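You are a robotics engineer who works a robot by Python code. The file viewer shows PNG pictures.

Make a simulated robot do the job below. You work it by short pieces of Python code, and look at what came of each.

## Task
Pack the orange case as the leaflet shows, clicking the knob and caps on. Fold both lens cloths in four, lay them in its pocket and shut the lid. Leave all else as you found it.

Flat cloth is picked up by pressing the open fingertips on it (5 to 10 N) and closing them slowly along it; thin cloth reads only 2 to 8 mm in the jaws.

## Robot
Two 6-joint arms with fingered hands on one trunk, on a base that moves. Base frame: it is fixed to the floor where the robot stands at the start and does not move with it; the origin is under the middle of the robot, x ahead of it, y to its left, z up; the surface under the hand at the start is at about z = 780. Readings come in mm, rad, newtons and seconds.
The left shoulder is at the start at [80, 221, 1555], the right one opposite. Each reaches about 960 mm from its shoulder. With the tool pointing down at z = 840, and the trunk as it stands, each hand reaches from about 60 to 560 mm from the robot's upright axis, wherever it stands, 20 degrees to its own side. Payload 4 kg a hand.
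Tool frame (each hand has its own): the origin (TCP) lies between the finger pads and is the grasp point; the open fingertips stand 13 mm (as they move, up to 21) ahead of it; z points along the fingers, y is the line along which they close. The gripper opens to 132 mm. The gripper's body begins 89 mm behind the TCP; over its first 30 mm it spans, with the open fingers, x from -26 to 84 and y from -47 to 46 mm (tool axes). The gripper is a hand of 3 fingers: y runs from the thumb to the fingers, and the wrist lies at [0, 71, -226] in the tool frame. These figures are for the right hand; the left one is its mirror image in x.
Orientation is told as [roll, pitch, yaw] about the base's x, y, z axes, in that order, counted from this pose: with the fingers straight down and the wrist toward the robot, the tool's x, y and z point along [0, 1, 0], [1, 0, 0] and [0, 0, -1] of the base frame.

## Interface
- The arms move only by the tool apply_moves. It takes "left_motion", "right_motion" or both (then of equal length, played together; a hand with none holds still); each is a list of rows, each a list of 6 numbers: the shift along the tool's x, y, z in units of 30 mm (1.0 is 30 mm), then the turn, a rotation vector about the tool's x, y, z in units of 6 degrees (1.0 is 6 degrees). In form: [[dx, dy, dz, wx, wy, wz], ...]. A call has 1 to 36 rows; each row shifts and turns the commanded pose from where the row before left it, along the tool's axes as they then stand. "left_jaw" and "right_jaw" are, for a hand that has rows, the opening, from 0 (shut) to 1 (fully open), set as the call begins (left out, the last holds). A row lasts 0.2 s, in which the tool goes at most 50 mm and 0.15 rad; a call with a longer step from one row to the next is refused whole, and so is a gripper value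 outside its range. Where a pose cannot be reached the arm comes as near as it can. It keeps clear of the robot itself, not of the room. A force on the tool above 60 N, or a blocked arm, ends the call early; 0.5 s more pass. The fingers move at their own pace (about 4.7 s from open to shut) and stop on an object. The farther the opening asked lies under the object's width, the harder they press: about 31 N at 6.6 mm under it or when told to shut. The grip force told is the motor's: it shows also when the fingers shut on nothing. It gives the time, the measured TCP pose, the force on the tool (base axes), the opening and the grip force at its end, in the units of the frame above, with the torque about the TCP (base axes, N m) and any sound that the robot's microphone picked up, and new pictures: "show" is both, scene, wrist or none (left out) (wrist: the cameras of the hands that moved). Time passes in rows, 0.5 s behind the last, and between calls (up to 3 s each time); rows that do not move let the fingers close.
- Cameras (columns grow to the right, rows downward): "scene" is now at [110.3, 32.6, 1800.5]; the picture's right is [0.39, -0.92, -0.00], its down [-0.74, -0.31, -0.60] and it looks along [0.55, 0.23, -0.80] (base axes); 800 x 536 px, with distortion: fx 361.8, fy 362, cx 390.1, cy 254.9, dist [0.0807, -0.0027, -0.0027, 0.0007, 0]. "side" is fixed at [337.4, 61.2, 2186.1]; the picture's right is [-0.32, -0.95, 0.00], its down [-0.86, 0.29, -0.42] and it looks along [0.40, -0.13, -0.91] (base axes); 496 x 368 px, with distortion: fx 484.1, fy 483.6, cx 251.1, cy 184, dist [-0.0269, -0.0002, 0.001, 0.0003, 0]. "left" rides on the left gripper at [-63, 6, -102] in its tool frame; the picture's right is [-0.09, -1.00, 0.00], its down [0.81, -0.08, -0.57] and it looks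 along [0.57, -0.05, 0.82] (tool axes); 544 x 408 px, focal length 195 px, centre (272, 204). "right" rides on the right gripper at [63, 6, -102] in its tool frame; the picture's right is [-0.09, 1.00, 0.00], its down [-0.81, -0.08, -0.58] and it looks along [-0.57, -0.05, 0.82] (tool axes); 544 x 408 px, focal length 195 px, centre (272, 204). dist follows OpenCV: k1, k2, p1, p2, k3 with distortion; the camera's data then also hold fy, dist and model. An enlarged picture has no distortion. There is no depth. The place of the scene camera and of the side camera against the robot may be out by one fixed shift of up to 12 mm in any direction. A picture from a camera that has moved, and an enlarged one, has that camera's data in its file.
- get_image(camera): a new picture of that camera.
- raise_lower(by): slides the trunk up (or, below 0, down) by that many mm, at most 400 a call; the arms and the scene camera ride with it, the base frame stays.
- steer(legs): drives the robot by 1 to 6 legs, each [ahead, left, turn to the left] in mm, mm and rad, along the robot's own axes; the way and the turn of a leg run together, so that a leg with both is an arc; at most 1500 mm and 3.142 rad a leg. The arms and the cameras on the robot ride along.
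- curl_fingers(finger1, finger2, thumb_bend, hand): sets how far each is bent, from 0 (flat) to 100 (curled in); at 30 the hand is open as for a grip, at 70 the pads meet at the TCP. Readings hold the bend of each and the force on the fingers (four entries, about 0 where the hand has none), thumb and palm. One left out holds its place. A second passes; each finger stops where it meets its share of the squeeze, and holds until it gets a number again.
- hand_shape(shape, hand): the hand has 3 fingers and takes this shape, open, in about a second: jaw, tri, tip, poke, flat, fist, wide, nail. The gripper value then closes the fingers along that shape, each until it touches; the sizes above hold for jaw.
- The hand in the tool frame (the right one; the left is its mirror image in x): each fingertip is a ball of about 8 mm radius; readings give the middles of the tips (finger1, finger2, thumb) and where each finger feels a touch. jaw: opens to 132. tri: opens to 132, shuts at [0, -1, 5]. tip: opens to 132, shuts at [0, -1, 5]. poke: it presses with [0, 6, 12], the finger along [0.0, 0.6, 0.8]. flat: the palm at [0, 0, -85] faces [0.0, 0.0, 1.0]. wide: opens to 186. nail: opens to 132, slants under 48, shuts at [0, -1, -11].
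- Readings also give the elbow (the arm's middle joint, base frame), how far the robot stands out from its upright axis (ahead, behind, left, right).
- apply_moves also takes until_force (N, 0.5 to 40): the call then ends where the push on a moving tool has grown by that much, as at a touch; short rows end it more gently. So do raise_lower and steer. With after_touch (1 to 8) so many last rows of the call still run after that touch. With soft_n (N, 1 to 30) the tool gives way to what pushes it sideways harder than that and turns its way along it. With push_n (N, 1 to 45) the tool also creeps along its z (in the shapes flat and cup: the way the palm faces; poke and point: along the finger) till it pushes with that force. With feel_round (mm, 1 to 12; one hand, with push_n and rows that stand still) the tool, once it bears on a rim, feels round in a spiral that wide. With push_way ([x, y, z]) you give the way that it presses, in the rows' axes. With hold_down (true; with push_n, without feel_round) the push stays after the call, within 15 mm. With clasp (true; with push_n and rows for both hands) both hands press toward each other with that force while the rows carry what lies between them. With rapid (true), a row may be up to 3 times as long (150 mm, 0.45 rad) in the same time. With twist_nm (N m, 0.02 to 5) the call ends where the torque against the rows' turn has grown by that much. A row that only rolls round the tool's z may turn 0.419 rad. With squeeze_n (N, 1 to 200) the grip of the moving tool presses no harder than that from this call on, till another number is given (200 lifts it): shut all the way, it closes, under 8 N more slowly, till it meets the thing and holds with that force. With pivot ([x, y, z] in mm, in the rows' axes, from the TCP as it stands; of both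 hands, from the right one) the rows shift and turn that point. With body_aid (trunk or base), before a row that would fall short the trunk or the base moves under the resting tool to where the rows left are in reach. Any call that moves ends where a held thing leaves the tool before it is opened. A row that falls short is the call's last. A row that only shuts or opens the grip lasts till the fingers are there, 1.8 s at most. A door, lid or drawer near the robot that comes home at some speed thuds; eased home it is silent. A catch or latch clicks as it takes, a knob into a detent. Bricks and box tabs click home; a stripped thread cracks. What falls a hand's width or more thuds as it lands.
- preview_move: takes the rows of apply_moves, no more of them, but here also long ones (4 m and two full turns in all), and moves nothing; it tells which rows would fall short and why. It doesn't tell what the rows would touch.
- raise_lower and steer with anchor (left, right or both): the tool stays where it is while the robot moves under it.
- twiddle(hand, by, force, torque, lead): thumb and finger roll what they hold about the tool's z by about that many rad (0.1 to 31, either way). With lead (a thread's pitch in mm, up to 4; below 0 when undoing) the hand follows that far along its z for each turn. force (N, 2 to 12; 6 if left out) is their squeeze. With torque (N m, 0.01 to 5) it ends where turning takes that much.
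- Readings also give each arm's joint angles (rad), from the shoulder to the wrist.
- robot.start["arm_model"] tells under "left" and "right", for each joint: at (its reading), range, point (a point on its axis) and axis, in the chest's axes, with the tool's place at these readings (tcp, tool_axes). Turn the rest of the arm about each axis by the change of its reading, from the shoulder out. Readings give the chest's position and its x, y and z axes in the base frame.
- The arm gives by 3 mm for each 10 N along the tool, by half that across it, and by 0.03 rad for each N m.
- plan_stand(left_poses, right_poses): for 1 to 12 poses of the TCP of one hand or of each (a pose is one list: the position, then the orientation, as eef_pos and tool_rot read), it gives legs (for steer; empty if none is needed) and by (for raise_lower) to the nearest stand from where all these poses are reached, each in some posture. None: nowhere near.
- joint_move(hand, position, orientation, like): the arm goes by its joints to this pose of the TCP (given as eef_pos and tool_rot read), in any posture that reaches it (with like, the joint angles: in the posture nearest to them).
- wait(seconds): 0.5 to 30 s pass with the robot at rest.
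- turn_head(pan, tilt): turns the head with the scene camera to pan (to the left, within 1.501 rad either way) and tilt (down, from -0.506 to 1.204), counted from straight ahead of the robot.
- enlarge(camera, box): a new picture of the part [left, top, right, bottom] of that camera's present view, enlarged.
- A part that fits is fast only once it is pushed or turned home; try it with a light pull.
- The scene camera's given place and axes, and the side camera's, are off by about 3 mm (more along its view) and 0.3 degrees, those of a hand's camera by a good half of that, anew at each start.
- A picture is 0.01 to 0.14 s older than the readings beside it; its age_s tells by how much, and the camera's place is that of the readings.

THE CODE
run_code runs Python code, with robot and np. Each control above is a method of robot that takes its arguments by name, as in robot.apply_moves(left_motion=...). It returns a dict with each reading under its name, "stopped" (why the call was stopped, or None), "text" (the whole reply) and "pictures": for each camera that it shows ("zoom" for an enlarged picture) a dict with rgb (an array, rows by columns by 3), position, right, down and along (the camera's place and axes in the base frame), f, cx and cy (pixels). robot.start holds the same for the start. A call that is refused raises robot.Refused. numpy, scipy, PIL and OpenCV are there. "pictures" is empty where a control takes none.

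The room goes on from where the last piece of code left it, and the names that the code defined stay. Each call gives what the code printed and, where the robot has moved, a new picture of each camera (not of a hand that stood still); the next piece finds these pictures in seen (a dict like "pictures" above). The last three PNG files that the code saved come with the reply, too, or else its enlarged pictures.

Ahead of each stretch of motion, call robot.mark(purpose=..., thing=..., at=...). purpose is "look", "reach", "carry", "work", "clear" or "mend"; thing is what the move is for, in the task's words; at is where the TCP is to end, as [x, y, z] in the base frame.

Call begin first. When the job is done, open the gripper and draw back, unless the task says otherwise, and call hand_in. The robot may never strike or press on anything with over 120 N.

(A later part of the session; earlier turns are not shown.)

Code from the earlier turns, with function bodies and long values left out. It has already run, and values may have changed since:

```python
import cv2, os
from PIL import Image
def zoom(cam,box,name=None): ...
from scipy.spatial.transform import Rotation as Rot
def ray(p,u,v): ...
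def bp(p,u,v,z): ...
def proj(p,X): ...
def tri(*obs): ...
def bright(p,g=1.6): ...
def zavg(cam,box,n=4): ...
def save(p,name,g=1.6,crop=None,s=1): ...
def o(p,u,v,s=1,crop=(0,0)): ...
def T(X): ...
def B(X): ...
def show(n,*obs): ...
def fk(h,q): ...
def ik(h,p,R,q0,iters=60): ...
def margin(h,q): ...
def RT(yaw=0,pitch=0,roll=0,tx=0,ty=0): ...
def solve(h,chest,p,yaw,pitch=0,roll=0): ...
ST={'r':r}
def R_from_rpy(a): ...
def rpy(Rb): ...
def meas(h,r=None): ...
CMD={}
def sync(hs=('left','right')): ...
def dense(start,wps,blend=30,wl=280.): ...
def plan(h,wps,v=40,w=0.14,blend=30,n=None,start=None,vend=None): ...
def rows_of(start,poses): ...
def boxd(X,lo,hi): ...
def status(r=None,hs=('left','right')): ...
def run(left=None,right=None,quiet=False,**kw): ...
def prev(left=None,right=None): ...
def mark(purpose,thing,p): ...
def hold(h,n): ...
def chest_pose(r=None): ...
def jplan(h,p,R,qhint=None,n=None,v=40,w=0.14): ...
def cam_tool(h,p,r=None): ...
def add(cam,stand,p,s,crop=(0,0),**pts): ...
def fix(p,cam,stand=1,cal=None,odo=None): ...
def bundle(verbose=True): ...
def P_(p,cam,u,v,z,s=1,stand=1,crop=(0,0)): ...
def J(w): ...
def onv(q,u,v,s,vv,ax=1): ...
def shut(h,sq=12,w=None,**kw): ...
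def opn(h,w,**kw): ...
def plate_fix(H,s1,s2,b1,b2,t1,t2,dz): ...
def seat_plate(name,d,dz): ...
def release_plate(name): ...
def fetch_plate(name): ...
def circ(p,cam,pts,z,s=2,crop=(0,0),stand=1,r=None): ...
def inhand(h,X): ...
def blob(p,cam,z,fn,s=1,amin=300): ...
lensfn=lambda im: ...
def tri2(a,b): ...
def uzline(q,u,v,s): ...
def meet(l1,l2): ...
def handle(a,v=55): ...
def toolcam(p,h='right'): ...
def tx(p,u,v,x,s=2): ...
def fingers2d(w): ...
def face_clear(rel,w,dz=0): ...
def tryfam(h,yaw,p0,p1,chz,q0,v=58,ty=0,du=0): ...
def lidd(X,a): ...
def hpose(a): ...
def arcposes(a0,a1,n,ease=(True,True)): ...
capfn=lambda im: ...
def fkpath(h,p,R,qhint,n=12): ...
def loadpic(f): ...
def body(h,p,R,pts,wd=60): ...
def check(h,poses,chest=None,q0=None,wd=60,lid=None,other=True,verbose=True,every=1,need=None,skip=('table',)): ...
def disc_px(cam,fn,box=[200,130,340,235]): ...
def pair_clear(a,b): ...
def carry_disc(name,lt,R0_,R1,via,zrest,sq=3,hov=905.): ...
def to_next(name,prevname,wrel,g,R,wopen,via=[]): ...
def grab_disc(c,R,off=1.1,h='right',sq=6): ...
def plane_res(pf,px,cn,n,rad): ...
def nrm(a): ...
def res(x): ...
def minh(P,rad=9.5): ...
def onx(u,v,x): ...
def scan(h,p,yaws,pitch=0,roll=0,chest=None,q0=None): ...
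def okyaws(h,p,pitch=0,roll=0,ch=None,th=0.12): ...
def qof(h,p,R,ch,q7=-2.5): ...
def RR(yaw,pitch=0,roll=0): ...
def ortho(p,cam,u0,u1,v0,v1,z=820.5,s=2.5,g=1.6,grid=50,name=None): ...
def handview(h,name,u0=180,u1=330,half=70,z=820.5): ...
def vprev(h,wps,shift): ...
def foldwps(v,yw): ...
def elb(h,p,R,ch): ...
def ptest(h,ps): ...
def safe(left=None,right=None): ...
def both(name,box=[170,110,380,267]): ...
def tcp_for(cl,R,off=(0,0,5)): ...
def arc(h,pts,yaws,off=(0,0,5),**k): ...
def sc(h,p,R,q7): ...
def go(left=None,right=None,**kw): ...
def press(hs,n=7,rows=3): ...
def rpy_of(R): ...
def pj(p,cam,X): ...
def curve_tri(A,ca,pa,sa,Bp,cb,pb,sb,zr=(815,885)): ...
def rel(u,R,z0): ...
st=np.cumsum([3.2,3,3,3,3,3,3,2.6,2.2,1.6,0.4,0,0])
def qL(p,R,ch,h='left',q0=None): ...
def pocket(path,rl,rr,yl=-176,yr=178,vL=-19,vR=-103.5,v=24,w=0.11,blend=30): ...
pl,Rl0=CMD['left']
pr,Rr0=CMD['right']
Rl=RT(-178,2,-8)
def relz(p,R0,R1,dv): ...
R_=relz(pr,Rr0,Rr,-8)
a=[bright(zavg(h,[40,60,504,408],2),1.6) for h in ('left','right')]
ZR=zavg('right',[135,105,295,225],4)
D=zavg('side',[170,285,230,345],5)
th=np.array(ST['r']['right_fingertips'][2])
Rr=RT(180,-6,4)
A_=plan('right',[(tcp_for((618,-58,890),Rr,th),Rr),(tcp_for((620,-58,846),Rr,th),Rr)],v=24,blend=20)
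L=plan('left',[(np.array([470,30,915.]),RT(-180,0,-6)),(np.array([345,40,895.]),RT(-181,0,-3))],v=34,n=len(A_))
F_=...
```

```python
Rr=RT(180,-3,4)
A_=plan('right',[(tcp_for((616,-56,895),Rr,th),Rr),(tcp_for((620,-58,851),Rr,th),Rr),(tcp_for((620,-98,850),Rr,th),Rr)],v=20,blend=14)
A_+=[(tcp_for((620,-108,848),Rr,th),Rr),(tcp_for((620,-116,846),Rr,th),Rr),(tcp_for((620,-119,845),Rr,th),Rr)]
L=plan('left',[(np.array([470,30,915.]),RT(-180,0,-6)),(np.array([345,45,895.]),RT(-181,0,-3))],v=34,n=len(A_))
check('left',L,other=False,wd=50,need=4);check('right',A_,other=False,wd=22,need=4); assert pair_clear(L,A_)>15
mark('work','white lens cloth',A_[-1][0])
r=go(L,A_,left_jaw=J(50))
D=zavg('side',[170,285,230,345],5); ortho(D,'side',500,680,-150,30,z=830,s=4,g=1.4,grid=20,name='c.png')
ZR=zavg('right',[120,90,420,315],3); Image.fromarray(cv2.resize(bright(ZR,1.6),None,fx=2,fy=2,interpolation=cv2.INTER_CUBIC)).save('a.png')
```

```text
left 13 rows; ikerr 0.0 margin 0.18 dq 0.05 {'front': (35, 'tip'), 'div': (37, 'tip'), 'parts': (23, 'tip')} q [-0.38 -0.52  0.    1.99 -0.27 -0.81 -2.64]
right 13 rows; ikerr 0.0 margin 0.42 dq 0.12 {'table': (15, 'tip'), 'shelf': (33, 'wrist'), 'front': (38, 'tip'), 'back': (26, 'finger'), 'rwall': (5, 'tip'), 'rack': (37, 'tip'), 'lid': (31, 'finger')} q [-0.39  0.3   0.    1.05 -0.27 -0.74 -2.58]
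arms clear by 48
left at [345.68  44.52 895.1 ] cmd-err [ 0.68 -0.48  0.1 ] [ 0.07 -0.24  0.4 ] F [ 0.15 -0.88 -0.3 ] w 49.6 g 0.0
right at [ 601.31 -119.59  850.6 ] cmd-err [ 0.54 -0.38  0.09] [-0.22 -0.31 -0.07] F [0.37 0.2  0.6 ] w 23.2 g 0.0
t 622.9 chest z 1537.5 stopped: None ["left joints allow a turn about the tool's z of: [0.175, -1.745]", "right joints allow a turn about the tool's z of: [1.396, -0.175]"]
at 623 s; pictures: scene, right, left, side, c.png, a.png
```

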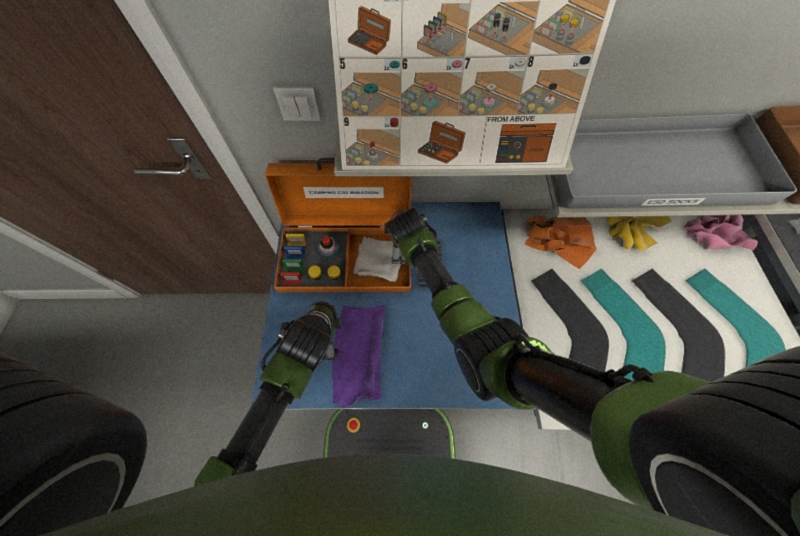

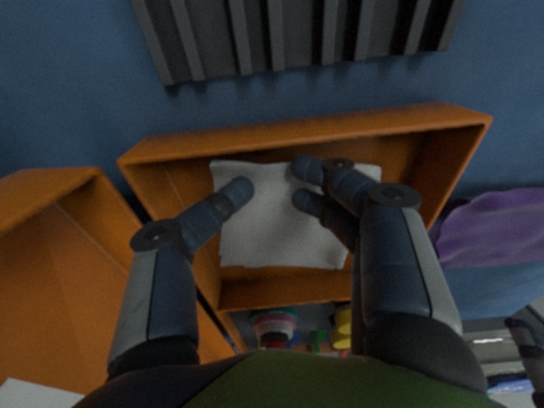

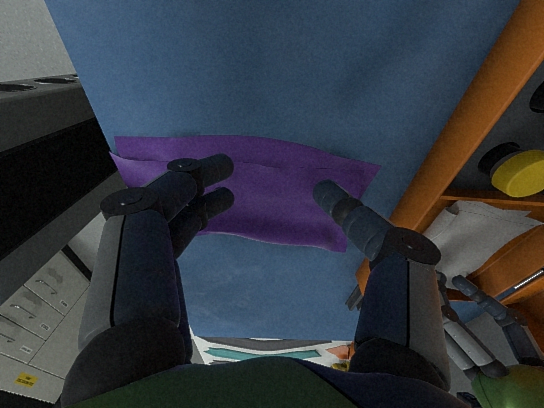

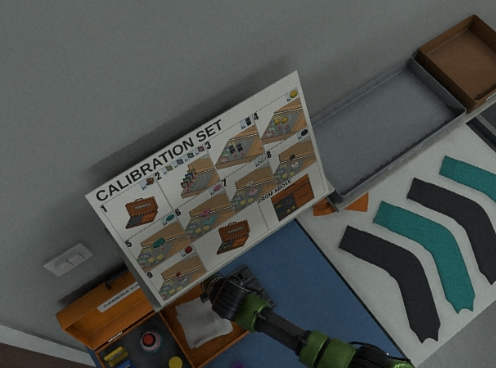

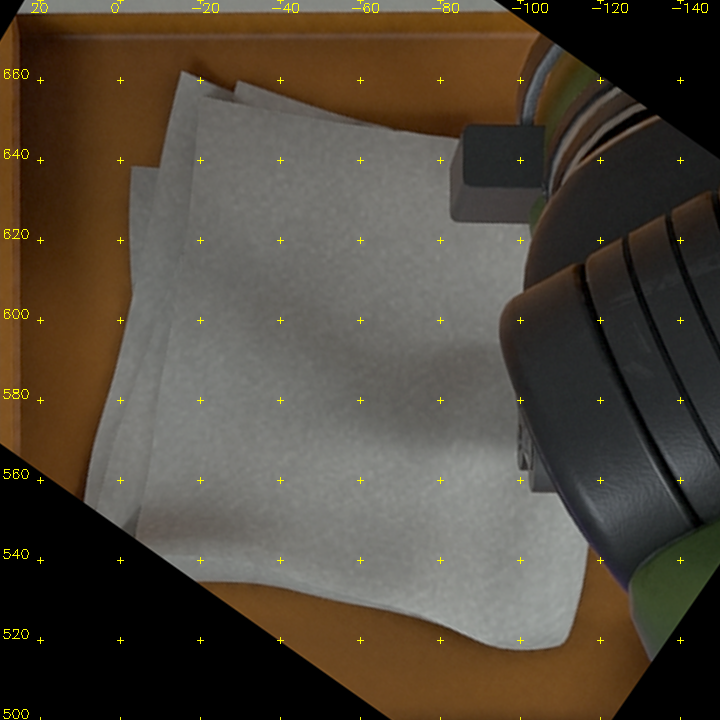

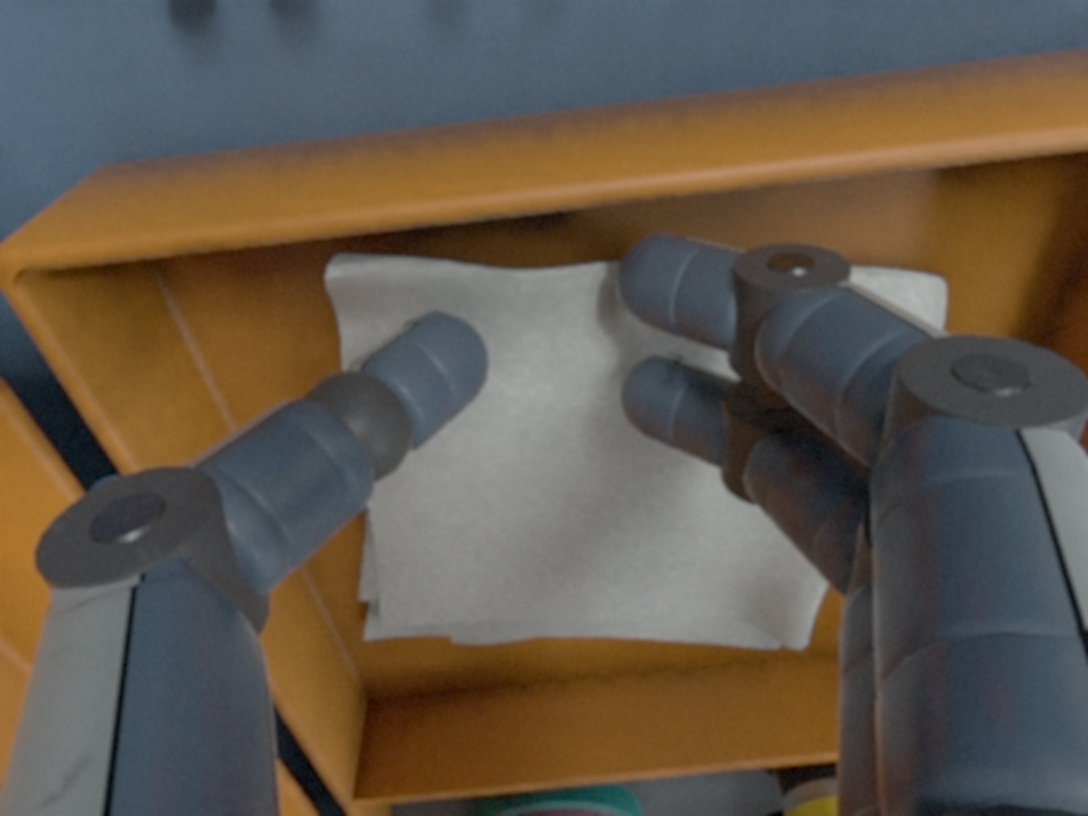

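```python
ZL=zavg('left',[90,90,410,330],5); im=ortho(ZL,'left',180,470,-100,80,z=821,s=3.4,g=2.4,grid=20,name='a.png')
S=zavg('scene',[310,295,400,415],4); ortho(S,'scene',180,470,-100,80,z=822,s=3.4,g=2.2,grid=20,name='b.png')
```

```text
at 623 s; pictures: a.png, b.png
```

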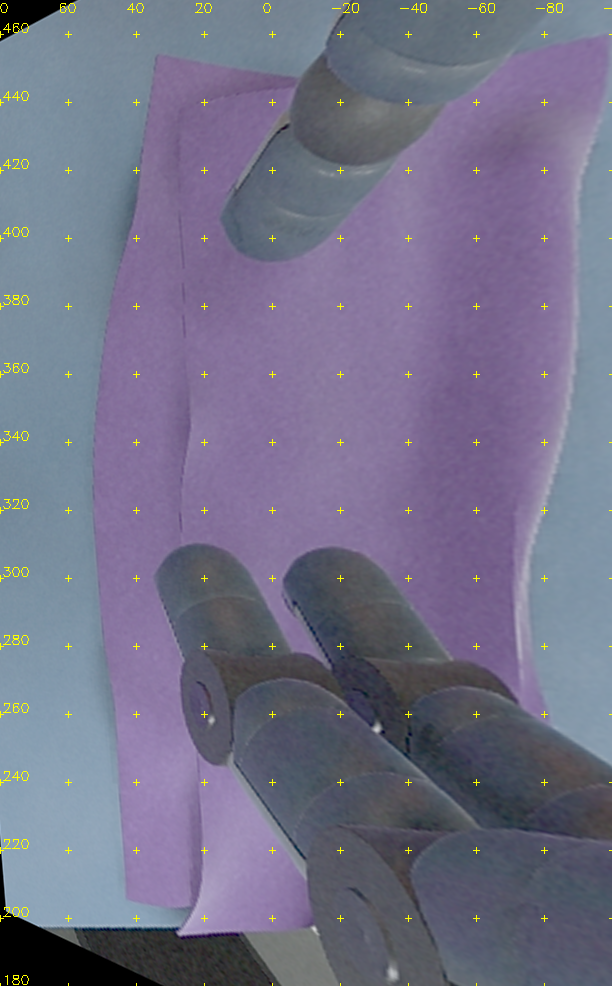

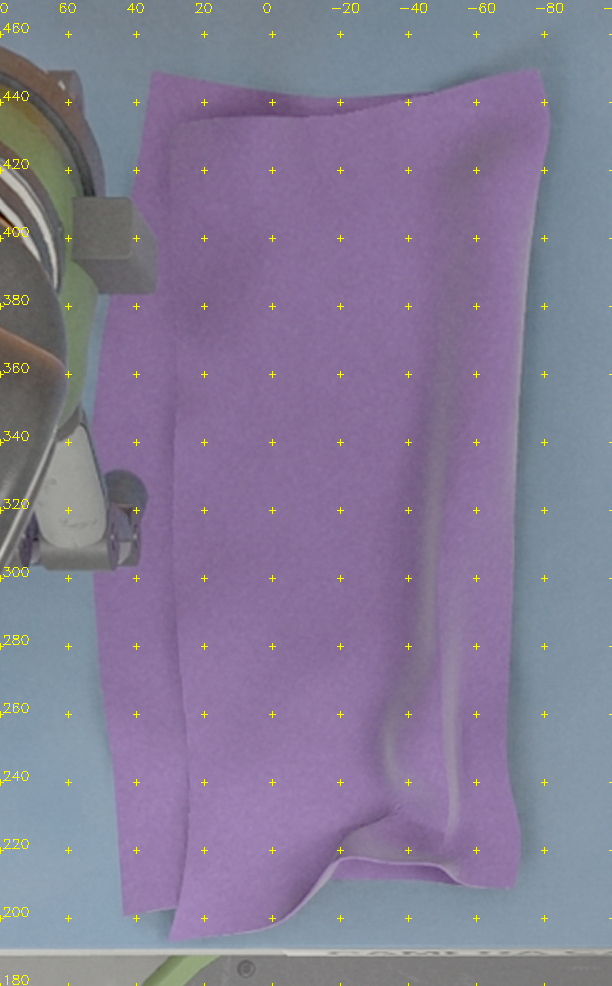

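```python
thl=np.array([-0.3,-35.7,3.6])
Ra=RT(-180,-2,7); pa=tcp_for((355,21.5,835),Ra,thl)
L=plan('left',[(pa+[0,3,28],Ra),(pa,Ra)],v=14,blend=18,n=12)
R_=plan('right',[(CMD['right'][0]+[-6,0,50],RT(180,0,4)),(np.array([450,-125,915.]),RT(180,0,6)),(np.array([335,-115,900.]),RT(178,0,7))],v=36,blend=20,n=len(L))
L=plan('left',[(pa+[0,3,28],Ra),(pa,Ra)],v=14,blend=18,n=len(R_))
check('left',L,other=False,wd=50,need=4);check('right',R_,other=False,wd=45,need=3,skip=('table',)); assert pair_clear(L,R_)>15
mark('reach','purple lens cloth',pa)
r=go(L,R_)
press(['left'],3.5)
handview('left','a.png')
p0,R0=CMD['left']
mark('work','purple lens cloth',p0+[8,12,0])
r=run([(p0+np.array([8,12.5,0])*k/4,R0) for k in range(1,5)],None,push_n=3.5)
handview('left','b.png')
S=zavg('scene',[310,295,400,415],4); ortho(S,'scene',180,470,-100,80,z=822,s=3.4,g=2.2,grid=20,name='c.png')
```

```text
left 12 rows; ikerr 0.0 margin 0.4 dq 0.07 {'table': (4, 'tip')} q [-0.72 -0.43  0.    1.77 -0.62 -0.96 -2.21]
right 12 rows; ikerr 0.0 margin 0.4 dq 0.15 {'table': (29, 'tip'), 'front': (35, 'tip'), 'back': (24, 'finger'), 'rwall': (5, 'tip'), 'rack': (38, 'tip'), 'lid': (31, 'finger')} q [-0.83 -0.38  0.    1.91 -0.52 -1.03 -2.07]
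arms clear by 38
left at [319.88  20.17 839.4 ] cmd-err [ 0.44 -0.59 -0.38] [ 0.22 -0.11  0.31] F [-0.74 -0.72 -0.9 ] w 49.6 g 0.1
right at [ 335.14 -115.01  898.8 ] cmd-err [ 0.14 -0.01 -1.2 ] [-0.42 -0.34 -0.1 ] F [ 0.63  0.02 -0.1 ] w 23.6 g 0.1
t 625.8 chest z 1537.5 stopped: None ["left joints allow a turn about the tool's z of: [0.349, -0.698]", "right joints allow a turn about the tool's z of: [1.571, -0.524]"]
left at [320.1   20.21 836.2 ] cmd-err [0. 0. 0.] [0. 0. 0.] F [-0.5  -0.27  2.4 ] w 49.6 g 0.1
t 626.7 chest z 1537.6 stopped: None ["left joints allow a turn about the tool's z of: [0.349, -0.873]"]
left at [327.63  32.24 836.2 ] cmd-err [-0.48 -0.47  0.  ] [-0.11 -0.17  0.  ] F [-1.38 -1.78  2.5 ] w 49.6 g 0.0
t 628.0 chest z 1537.5 stopped: None ["left joints allow a turn about the tool's z of: [0.349, -1.047]"]
at 628 s; pictures: scene, right, left, side, a.png, b.png, c.png
```

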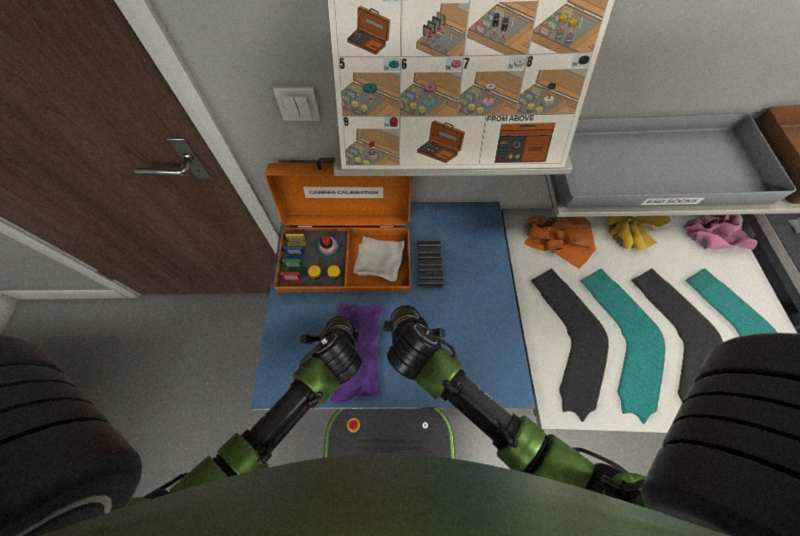

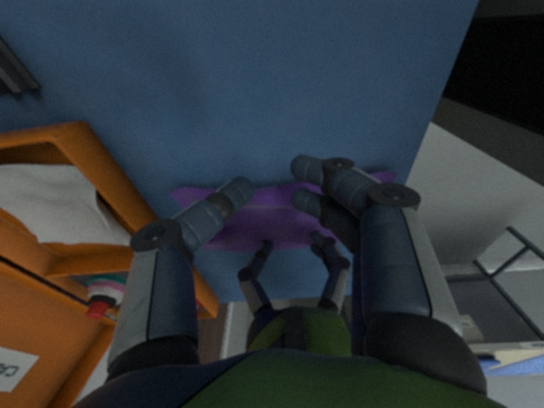

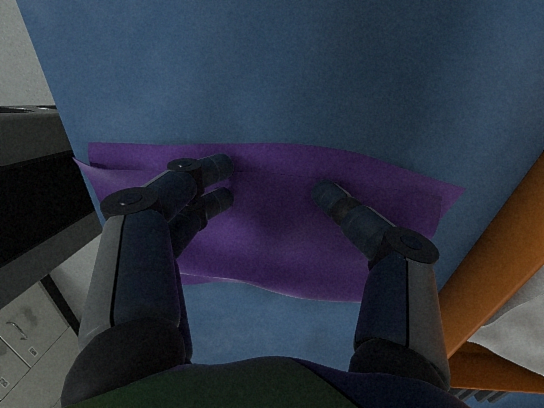

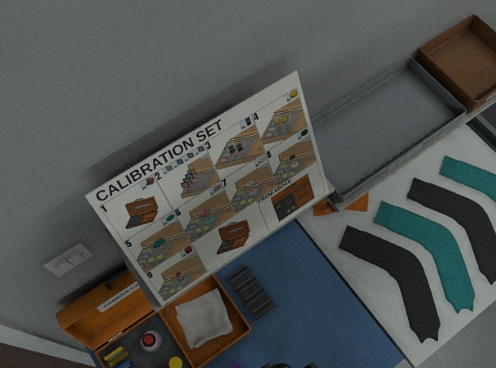

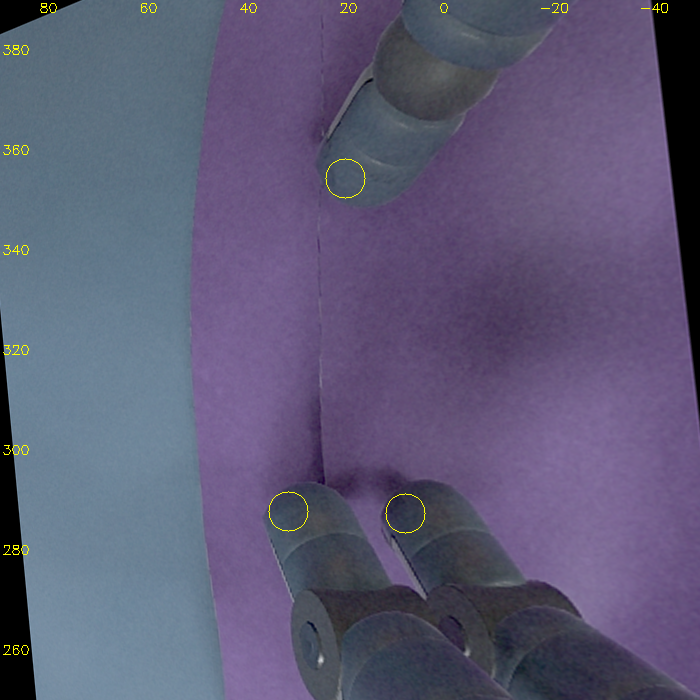

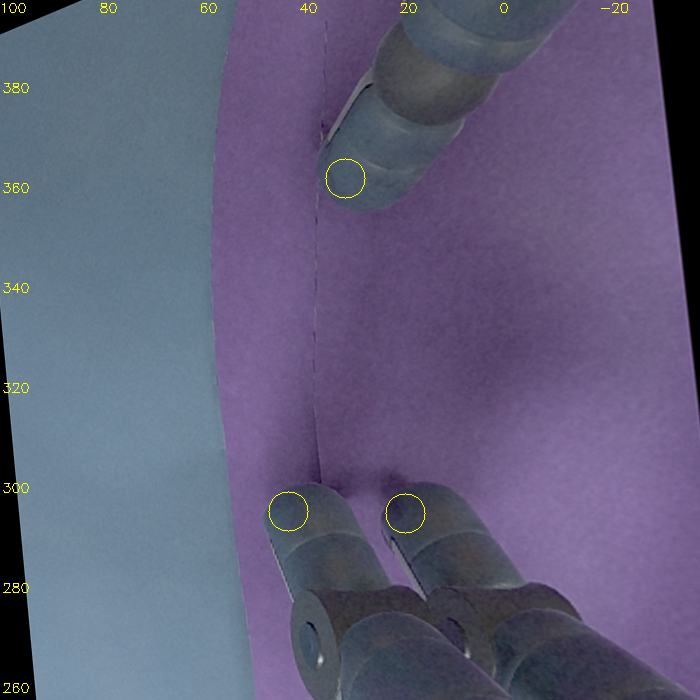

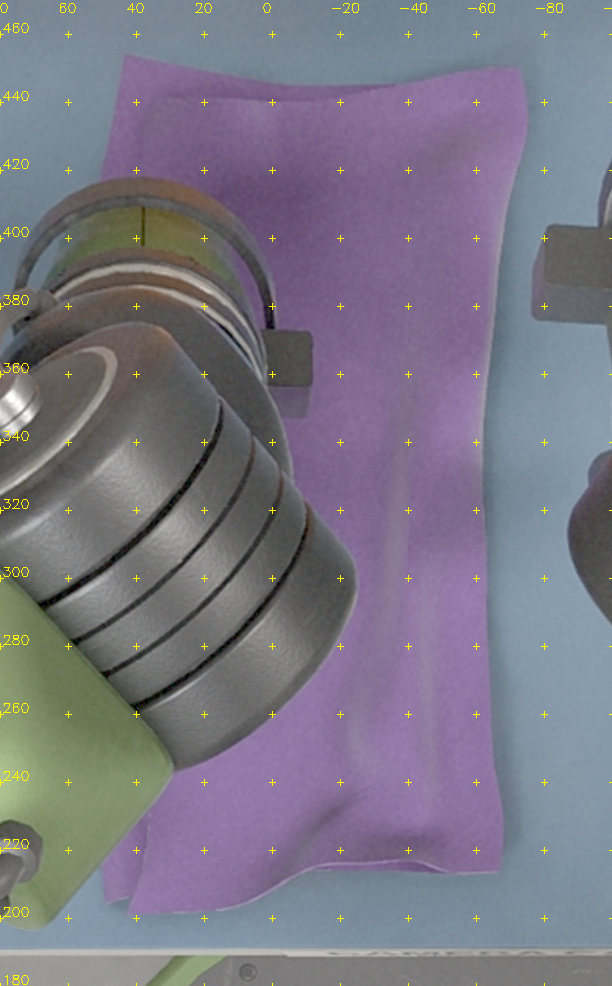

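```python
p0,R0=CMD['left']; tt=np.array(ST['r']['left_fingertips'][2]); t0=p0+R0@tt
Rd=RT(-180,0,-1.5); pd=tcp_for(t0+[0.5,0.5,0],Rd,tt)
L=[((p0+pd)/2+[0,0,1],Rot.from_matrix([R0,Rd]).mean().as_matrix()),(pd,Rd)]
r=go(L,None); press(['left'],7)
handview('left','a.png')
p0,R0=CMD['left']; d=-R0[:,1].copy(); d[2]=0; d/=np.linalg.norm(d)
mark('work','purple lens cloth',p0+28*d)
L=[(p0+s*d,R0) for s in st]; check('left',L,need=5,wd=30)
r=run(L,None,left_jaw=0.0,squeeze_n=18,push_n=7)
print(r['left_fingertips'])
ZL=zavg('left',[60,110,484,310],3); Image.fromarray(cv2.resize(bright(ZL,2.2),None,fx=2.4,fy=2.4,interpolation=cv2.INTER_CUBIC)).save('b.png')
S=zavg('scene',[310,295,400,415],4); ortho(S,'scene',180,470,-100,80,z=822,s=3.4,g=2.2,grid=20,name='c.png')
```

```text
left at [327.9   34.87 835.7 ] cmd-err [-0.08  1.38  0.47] [ 0.12 -0.   -0.02] F [-1.    0.83  4.1 ] w 51.2 g 0.1
t 628.9 chest z 1537.6 stopped: None ["left joints allow a turn about the tool's z of: [0.175, -2.094]"]
left at [328.51  34.79 835.2 ] cmd-err [0. 0. 0.] [0. 0. 0.] F [-0.42  0.34  5.  ] w 51.2 g 0.0
t 630.1 chest z 1537.5 stopped: None ["left joints allow a turn about the tool's z of: [0.175, -2.269]"]
left 13 rows; ikerr 0.0 margin 0.53 dq 0.03 {'table': (-1, 'tip')} q [-0.44 -0.43  0.    1.75 -0.4  -0.71 -2.48]
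left at [356.56  33.9  835.1 ] cmd-err [ 0.05 -0.88 -0.1 ] [-0.23 -0.17  0.  ] F [-1.2 -1.2  6.2] w 4.8 g 17.8
t 633.3 chest z 1537.5 stopped: None ["left joints allow a turn about the tool's z of: [0.175, -2.269]"]
[[-11.8, 22.5, 2.8], [11.5, 9.8, 5.3], [-0.1, 2.6, 1.2]]
at 633 s; pictures: scene, left, side, a.png, b.png, c.png
```

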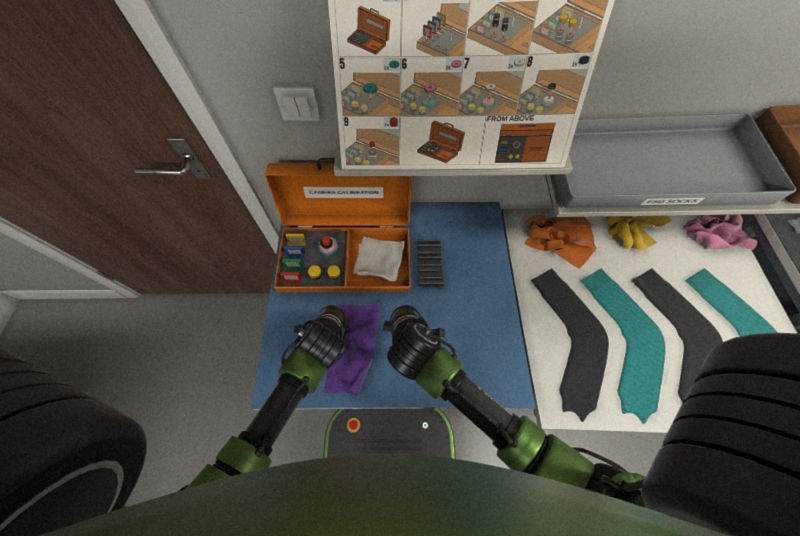

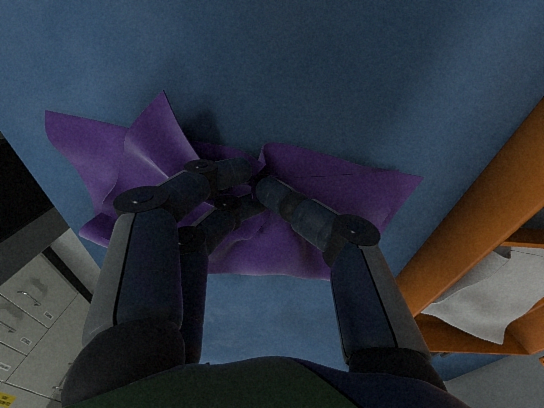

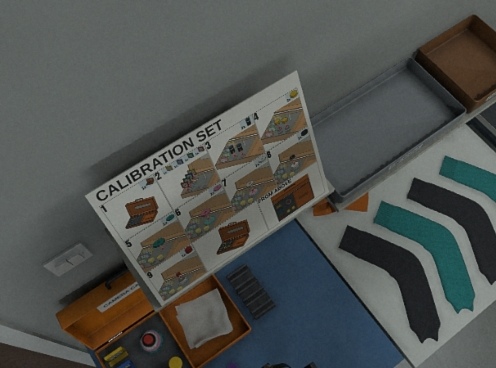

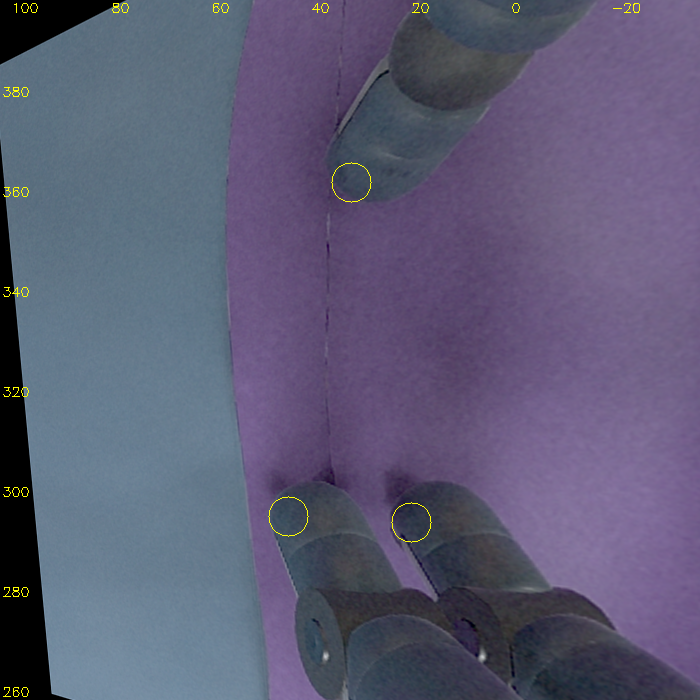

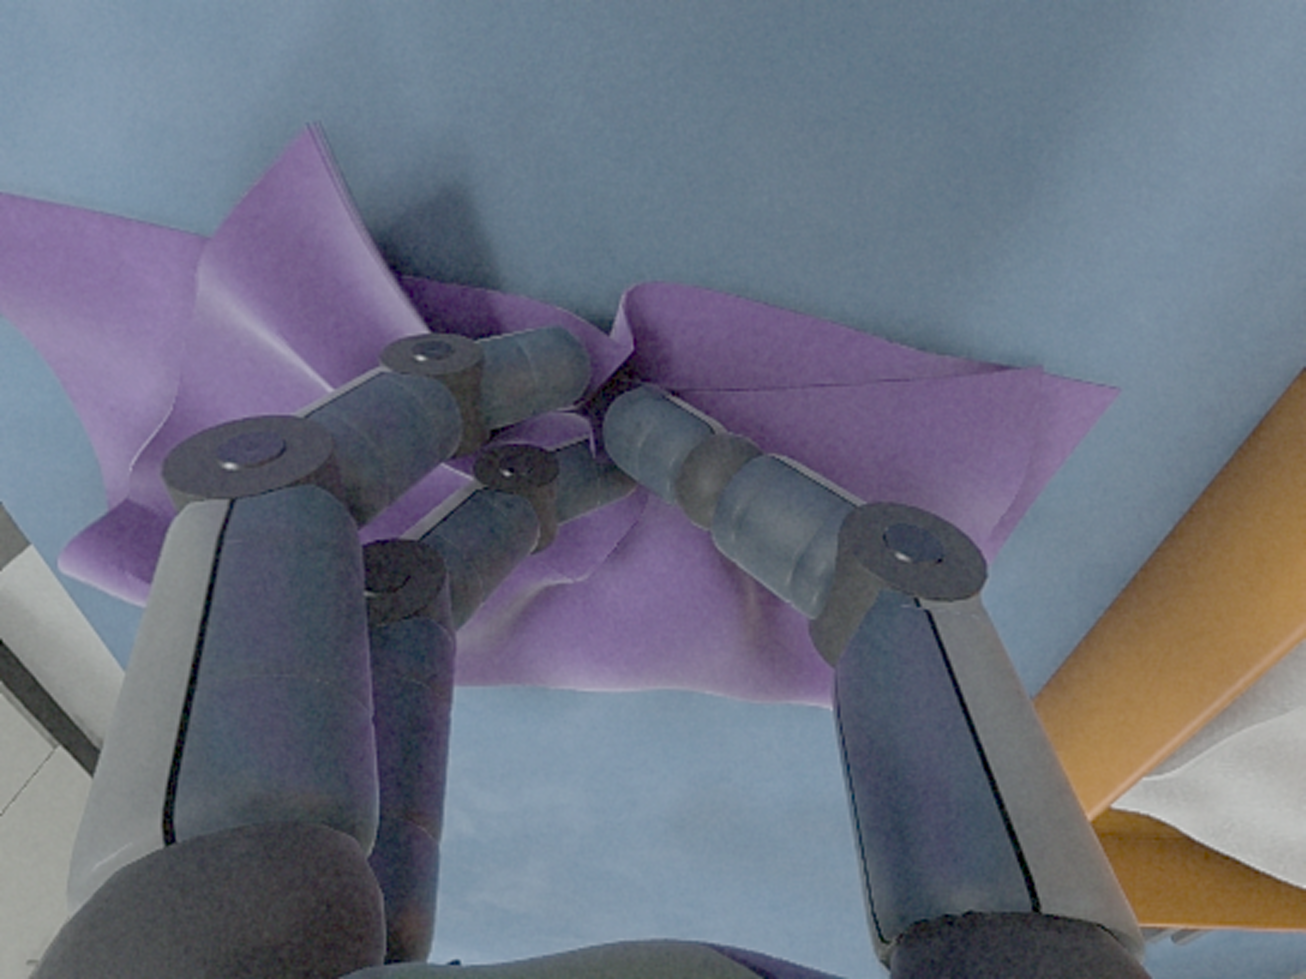

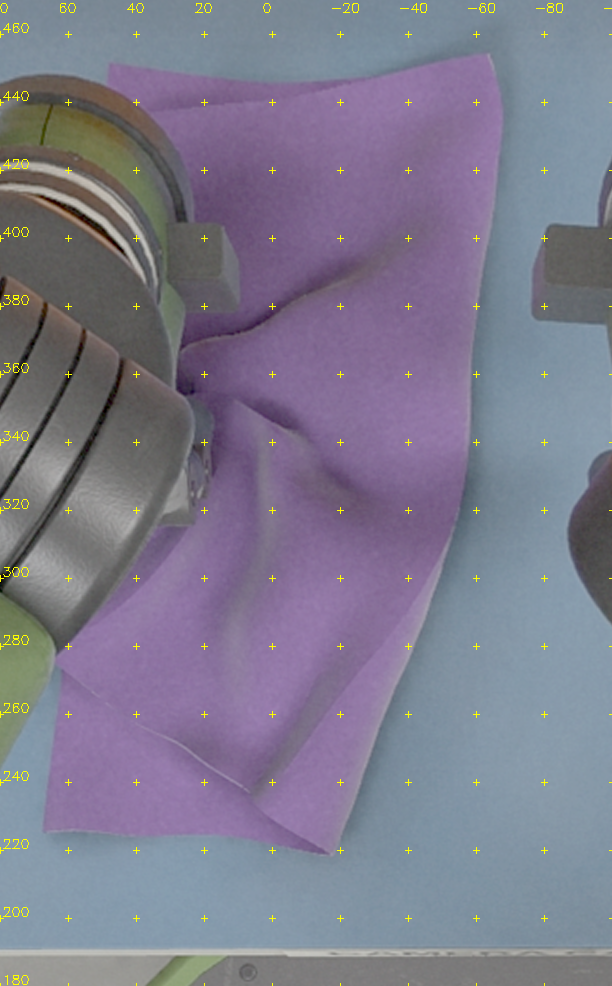

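```python
ZL=zavg('left',[205,125,325,245],5); Image.fromarray(cv2.resize(bright(ZL,2.8),None,fx=2.4,fy=2.4,interpolation=cv2.INTER_CUBIC)).save('a.png')
ZR=zavg('right',[230,190,350,280],5); Image.fromarray(cv2.resize(bright(ZR,2.4),None,fx=2,fy=2,interpolation=cv2.INTER_CUBIC)).save('b.png')
print(ST['r']['text'][:900])
```

```text
time_s: 633.3
left_eef_pos: [331.3, 136.1, 835.1]
left_tool_rot: [0.028, 0.0, -2.847]
left_wrist_force: [-0.8, -1.5, 6.2]
left_mean force: [-0.63, -1.23, 5.7]
left_wrist_torque: [0.09, 0.03, 0.03]
left_gripper_width: 4.8
left_grasp_force: 17.8
left_shape: jaw
left_bend: [62.0, 69.0, 70.0]
left_finger forces: [0.1, 0.0, 0.0, 0.0, 0.1, 0.0]
left_fingertips: [[-11.8, 22.5, 2.8], [11.5, 9.8, 5.3], [-0.1, 2.6, 1.2]]
left_joint angles: [-0.447, -0.435, 0.0, 1.758, -0.408, -0.709, -2.456]
left_elbow: [-57.0, 170.0, 1182.0]
right_eef_pos: [353.8, -12.9, 898.9]
right_tool_rot: [-0.115, 0.0, -2.883]
right_wrist_force: [0.6, 0.4, 0.2]
right_mean force: [0.55, 0.25, -0.01]
right_wrist_torque: [-0.05, 0.08, 0.0]
right_gripper_width: 23.6
right_grasp_force: 0.1
right_shape: jaw
right_bend: [63.0, 63.0, 63.0]
right_finger forces: [0.0, 0.1, 0.0, 0.1, 0.1, 0.0]
right_fingertips: [[11.9, 18.9, 5.0], [-12
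at 633 s; pictures: a.png, b.png
```

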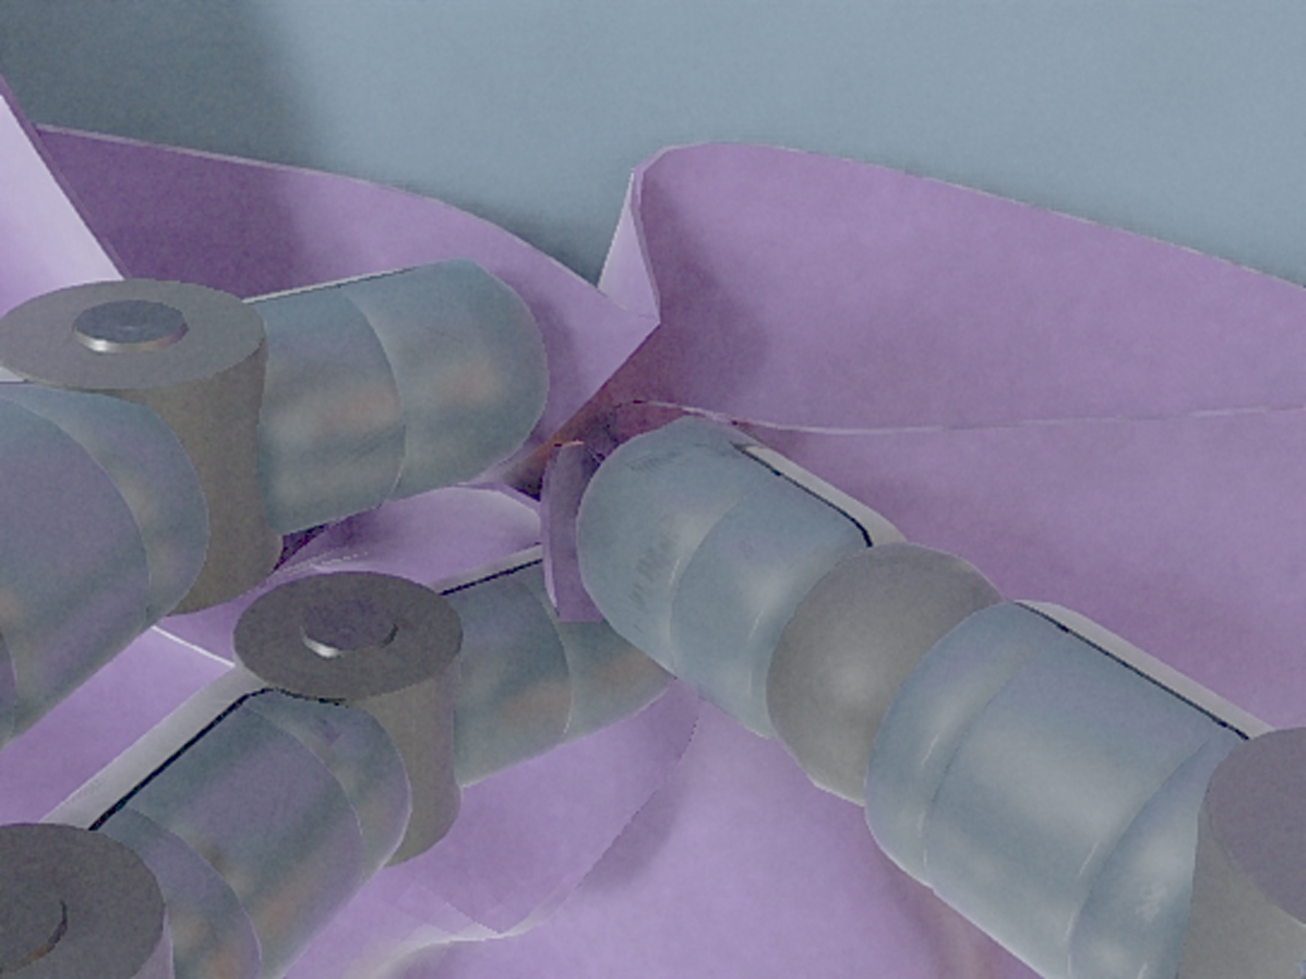

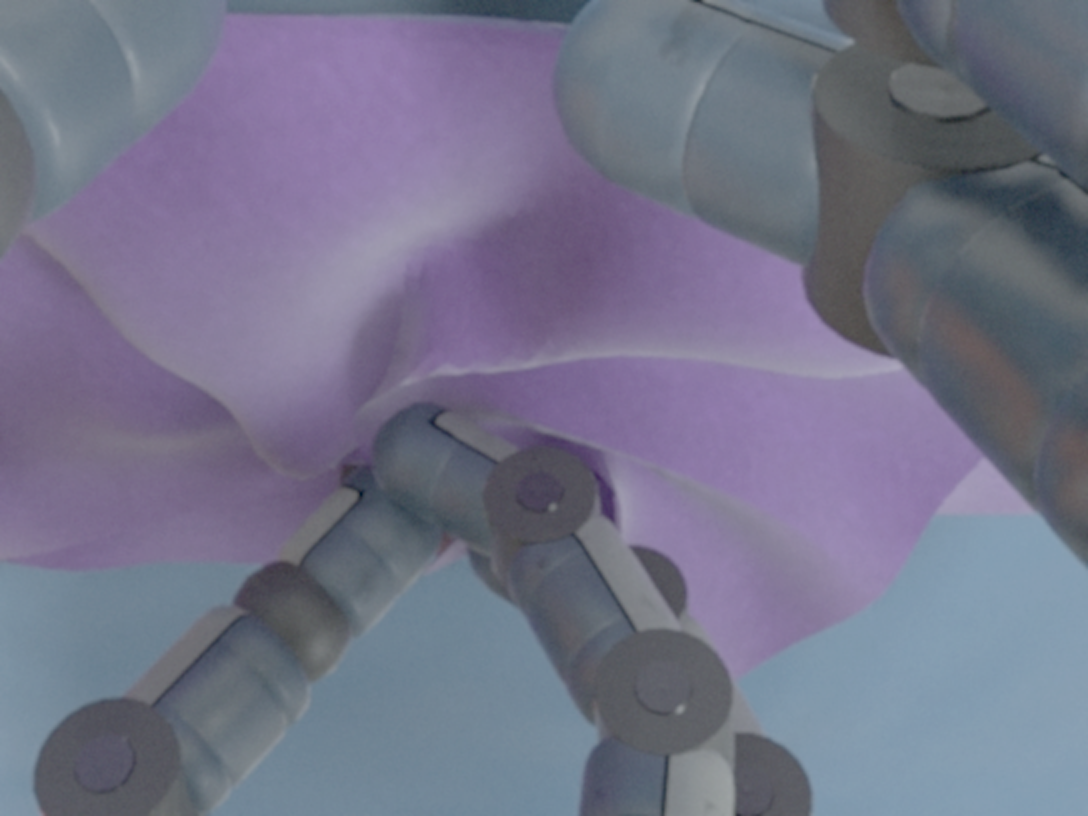

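```python
r=run(hold('left',5),None,squeeze_n=30,push_n=3)
print(r['left_fingertips'],r['left_bend'])
ZL=zavg('left',[205,125,325,245],5); Image.fromarray(cv2.resize(bright(ZL,2.8),None,fx=2.4,fy=2.4,interpolation=cv2.INTER_CUBIC)).save('a.png')
```

```text
left at [355.89  34.1  836.2 ] cmd-err [-0.67  0.2   1.1 ] [ 0.11 -0.   -0.  ] F [-0.77 -0.81  4.6 ] w 0.4 g 30.1
t 634.6 chest z 1537.5 stopped: None ["left joints allow a turn about the tool's z of: [0.175, -2.269]"]
[[-12.3, 18.6, 2.2], [11.4, 8.4, 5.7], [-0.2, 3.4, 1.0]] [65.0, 70.0, 70.0]
at 635 s; pictures: scene, left, side, a.png
```

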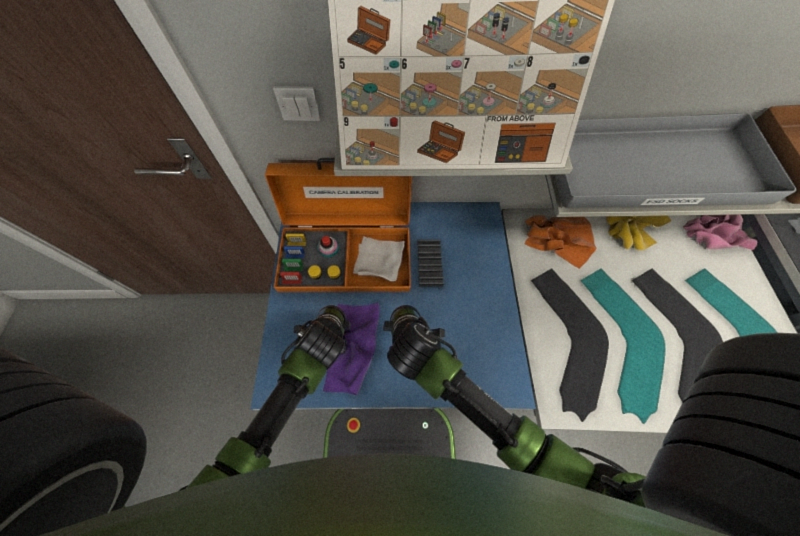

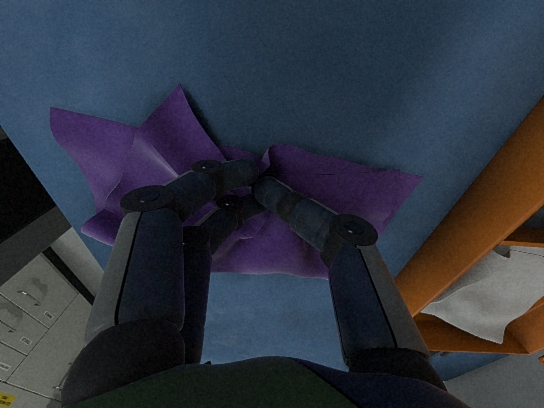

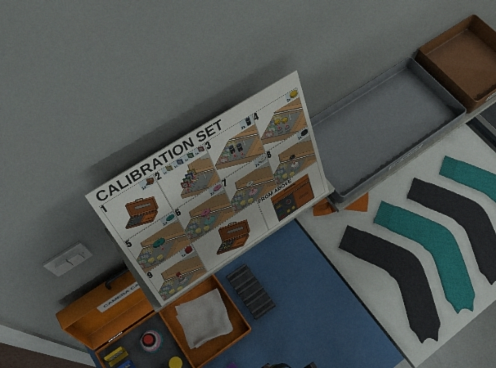

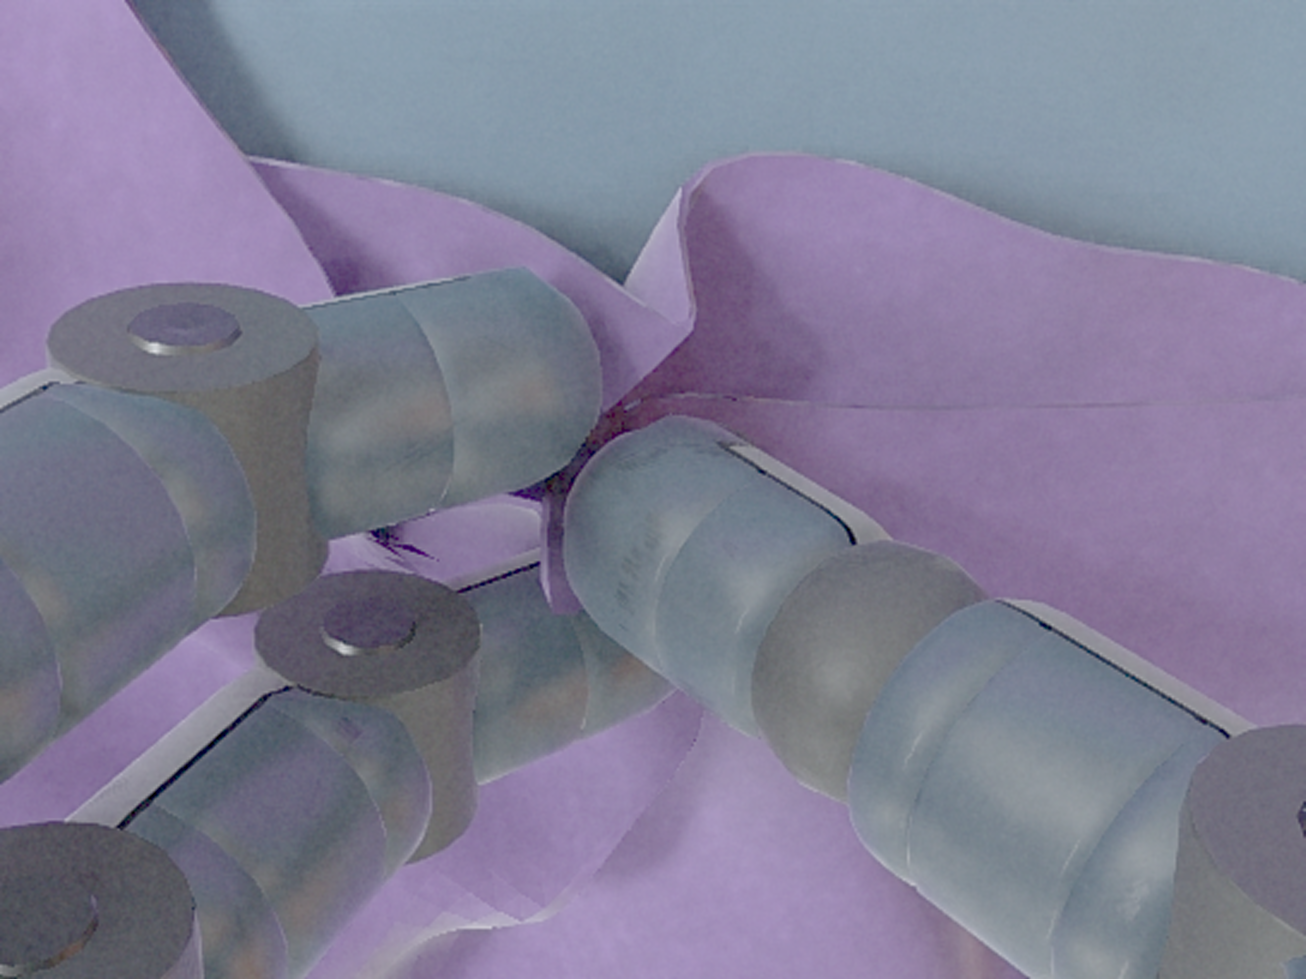

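```python
p0,R0=CMD['left']
mark('mend','purple lens cloth',p0-30*d)
st2=np.cumsum([1.5,3,3.2,3.2,3.2,3.2,3.2,3.2,3,2,0.8,0])
r=run([(p0-s*d,R0) for s in st2],None,left_jaw=J(54),push_n=5,squeeze_n=18)
print(r['left_fingertips'])
handview('left','a.png')
ZL=zavg('left',[60,110,484,310],3); Image.fromarray(cv2.resize(bright(ZL,2.2),None,fx=2.4,fy=2.4,interpolation=cv2.INTER_CUBIC)).save('b.png')
S=zavg('scene',[310,295,400,415],4); ortho(S,'scene',180,470,-100,80,z=822,s=3.4,g=2.2,grid=20,name='c.png')
```

```text
left at [328.16  33.64 834.9 ] cmd-err [ 1.77 -0.47 -1.3 ] [-0.   -0.17 -0.  ] F [ 2.39 -0.73  6.  ] w 34.8 g 0.6
t 637.5 chest z 1537.6 stopped: None ["left joints allow a turn about the tool's z of: [0.175, -2.269]"]
[[-11.8, 21.5, 3.7], [11.8, 25.6, 6.1], [-0.1, -26.2, 4.7]]
at 637 s; pictures: scene, left, side, a.png, b.png, c.png
```

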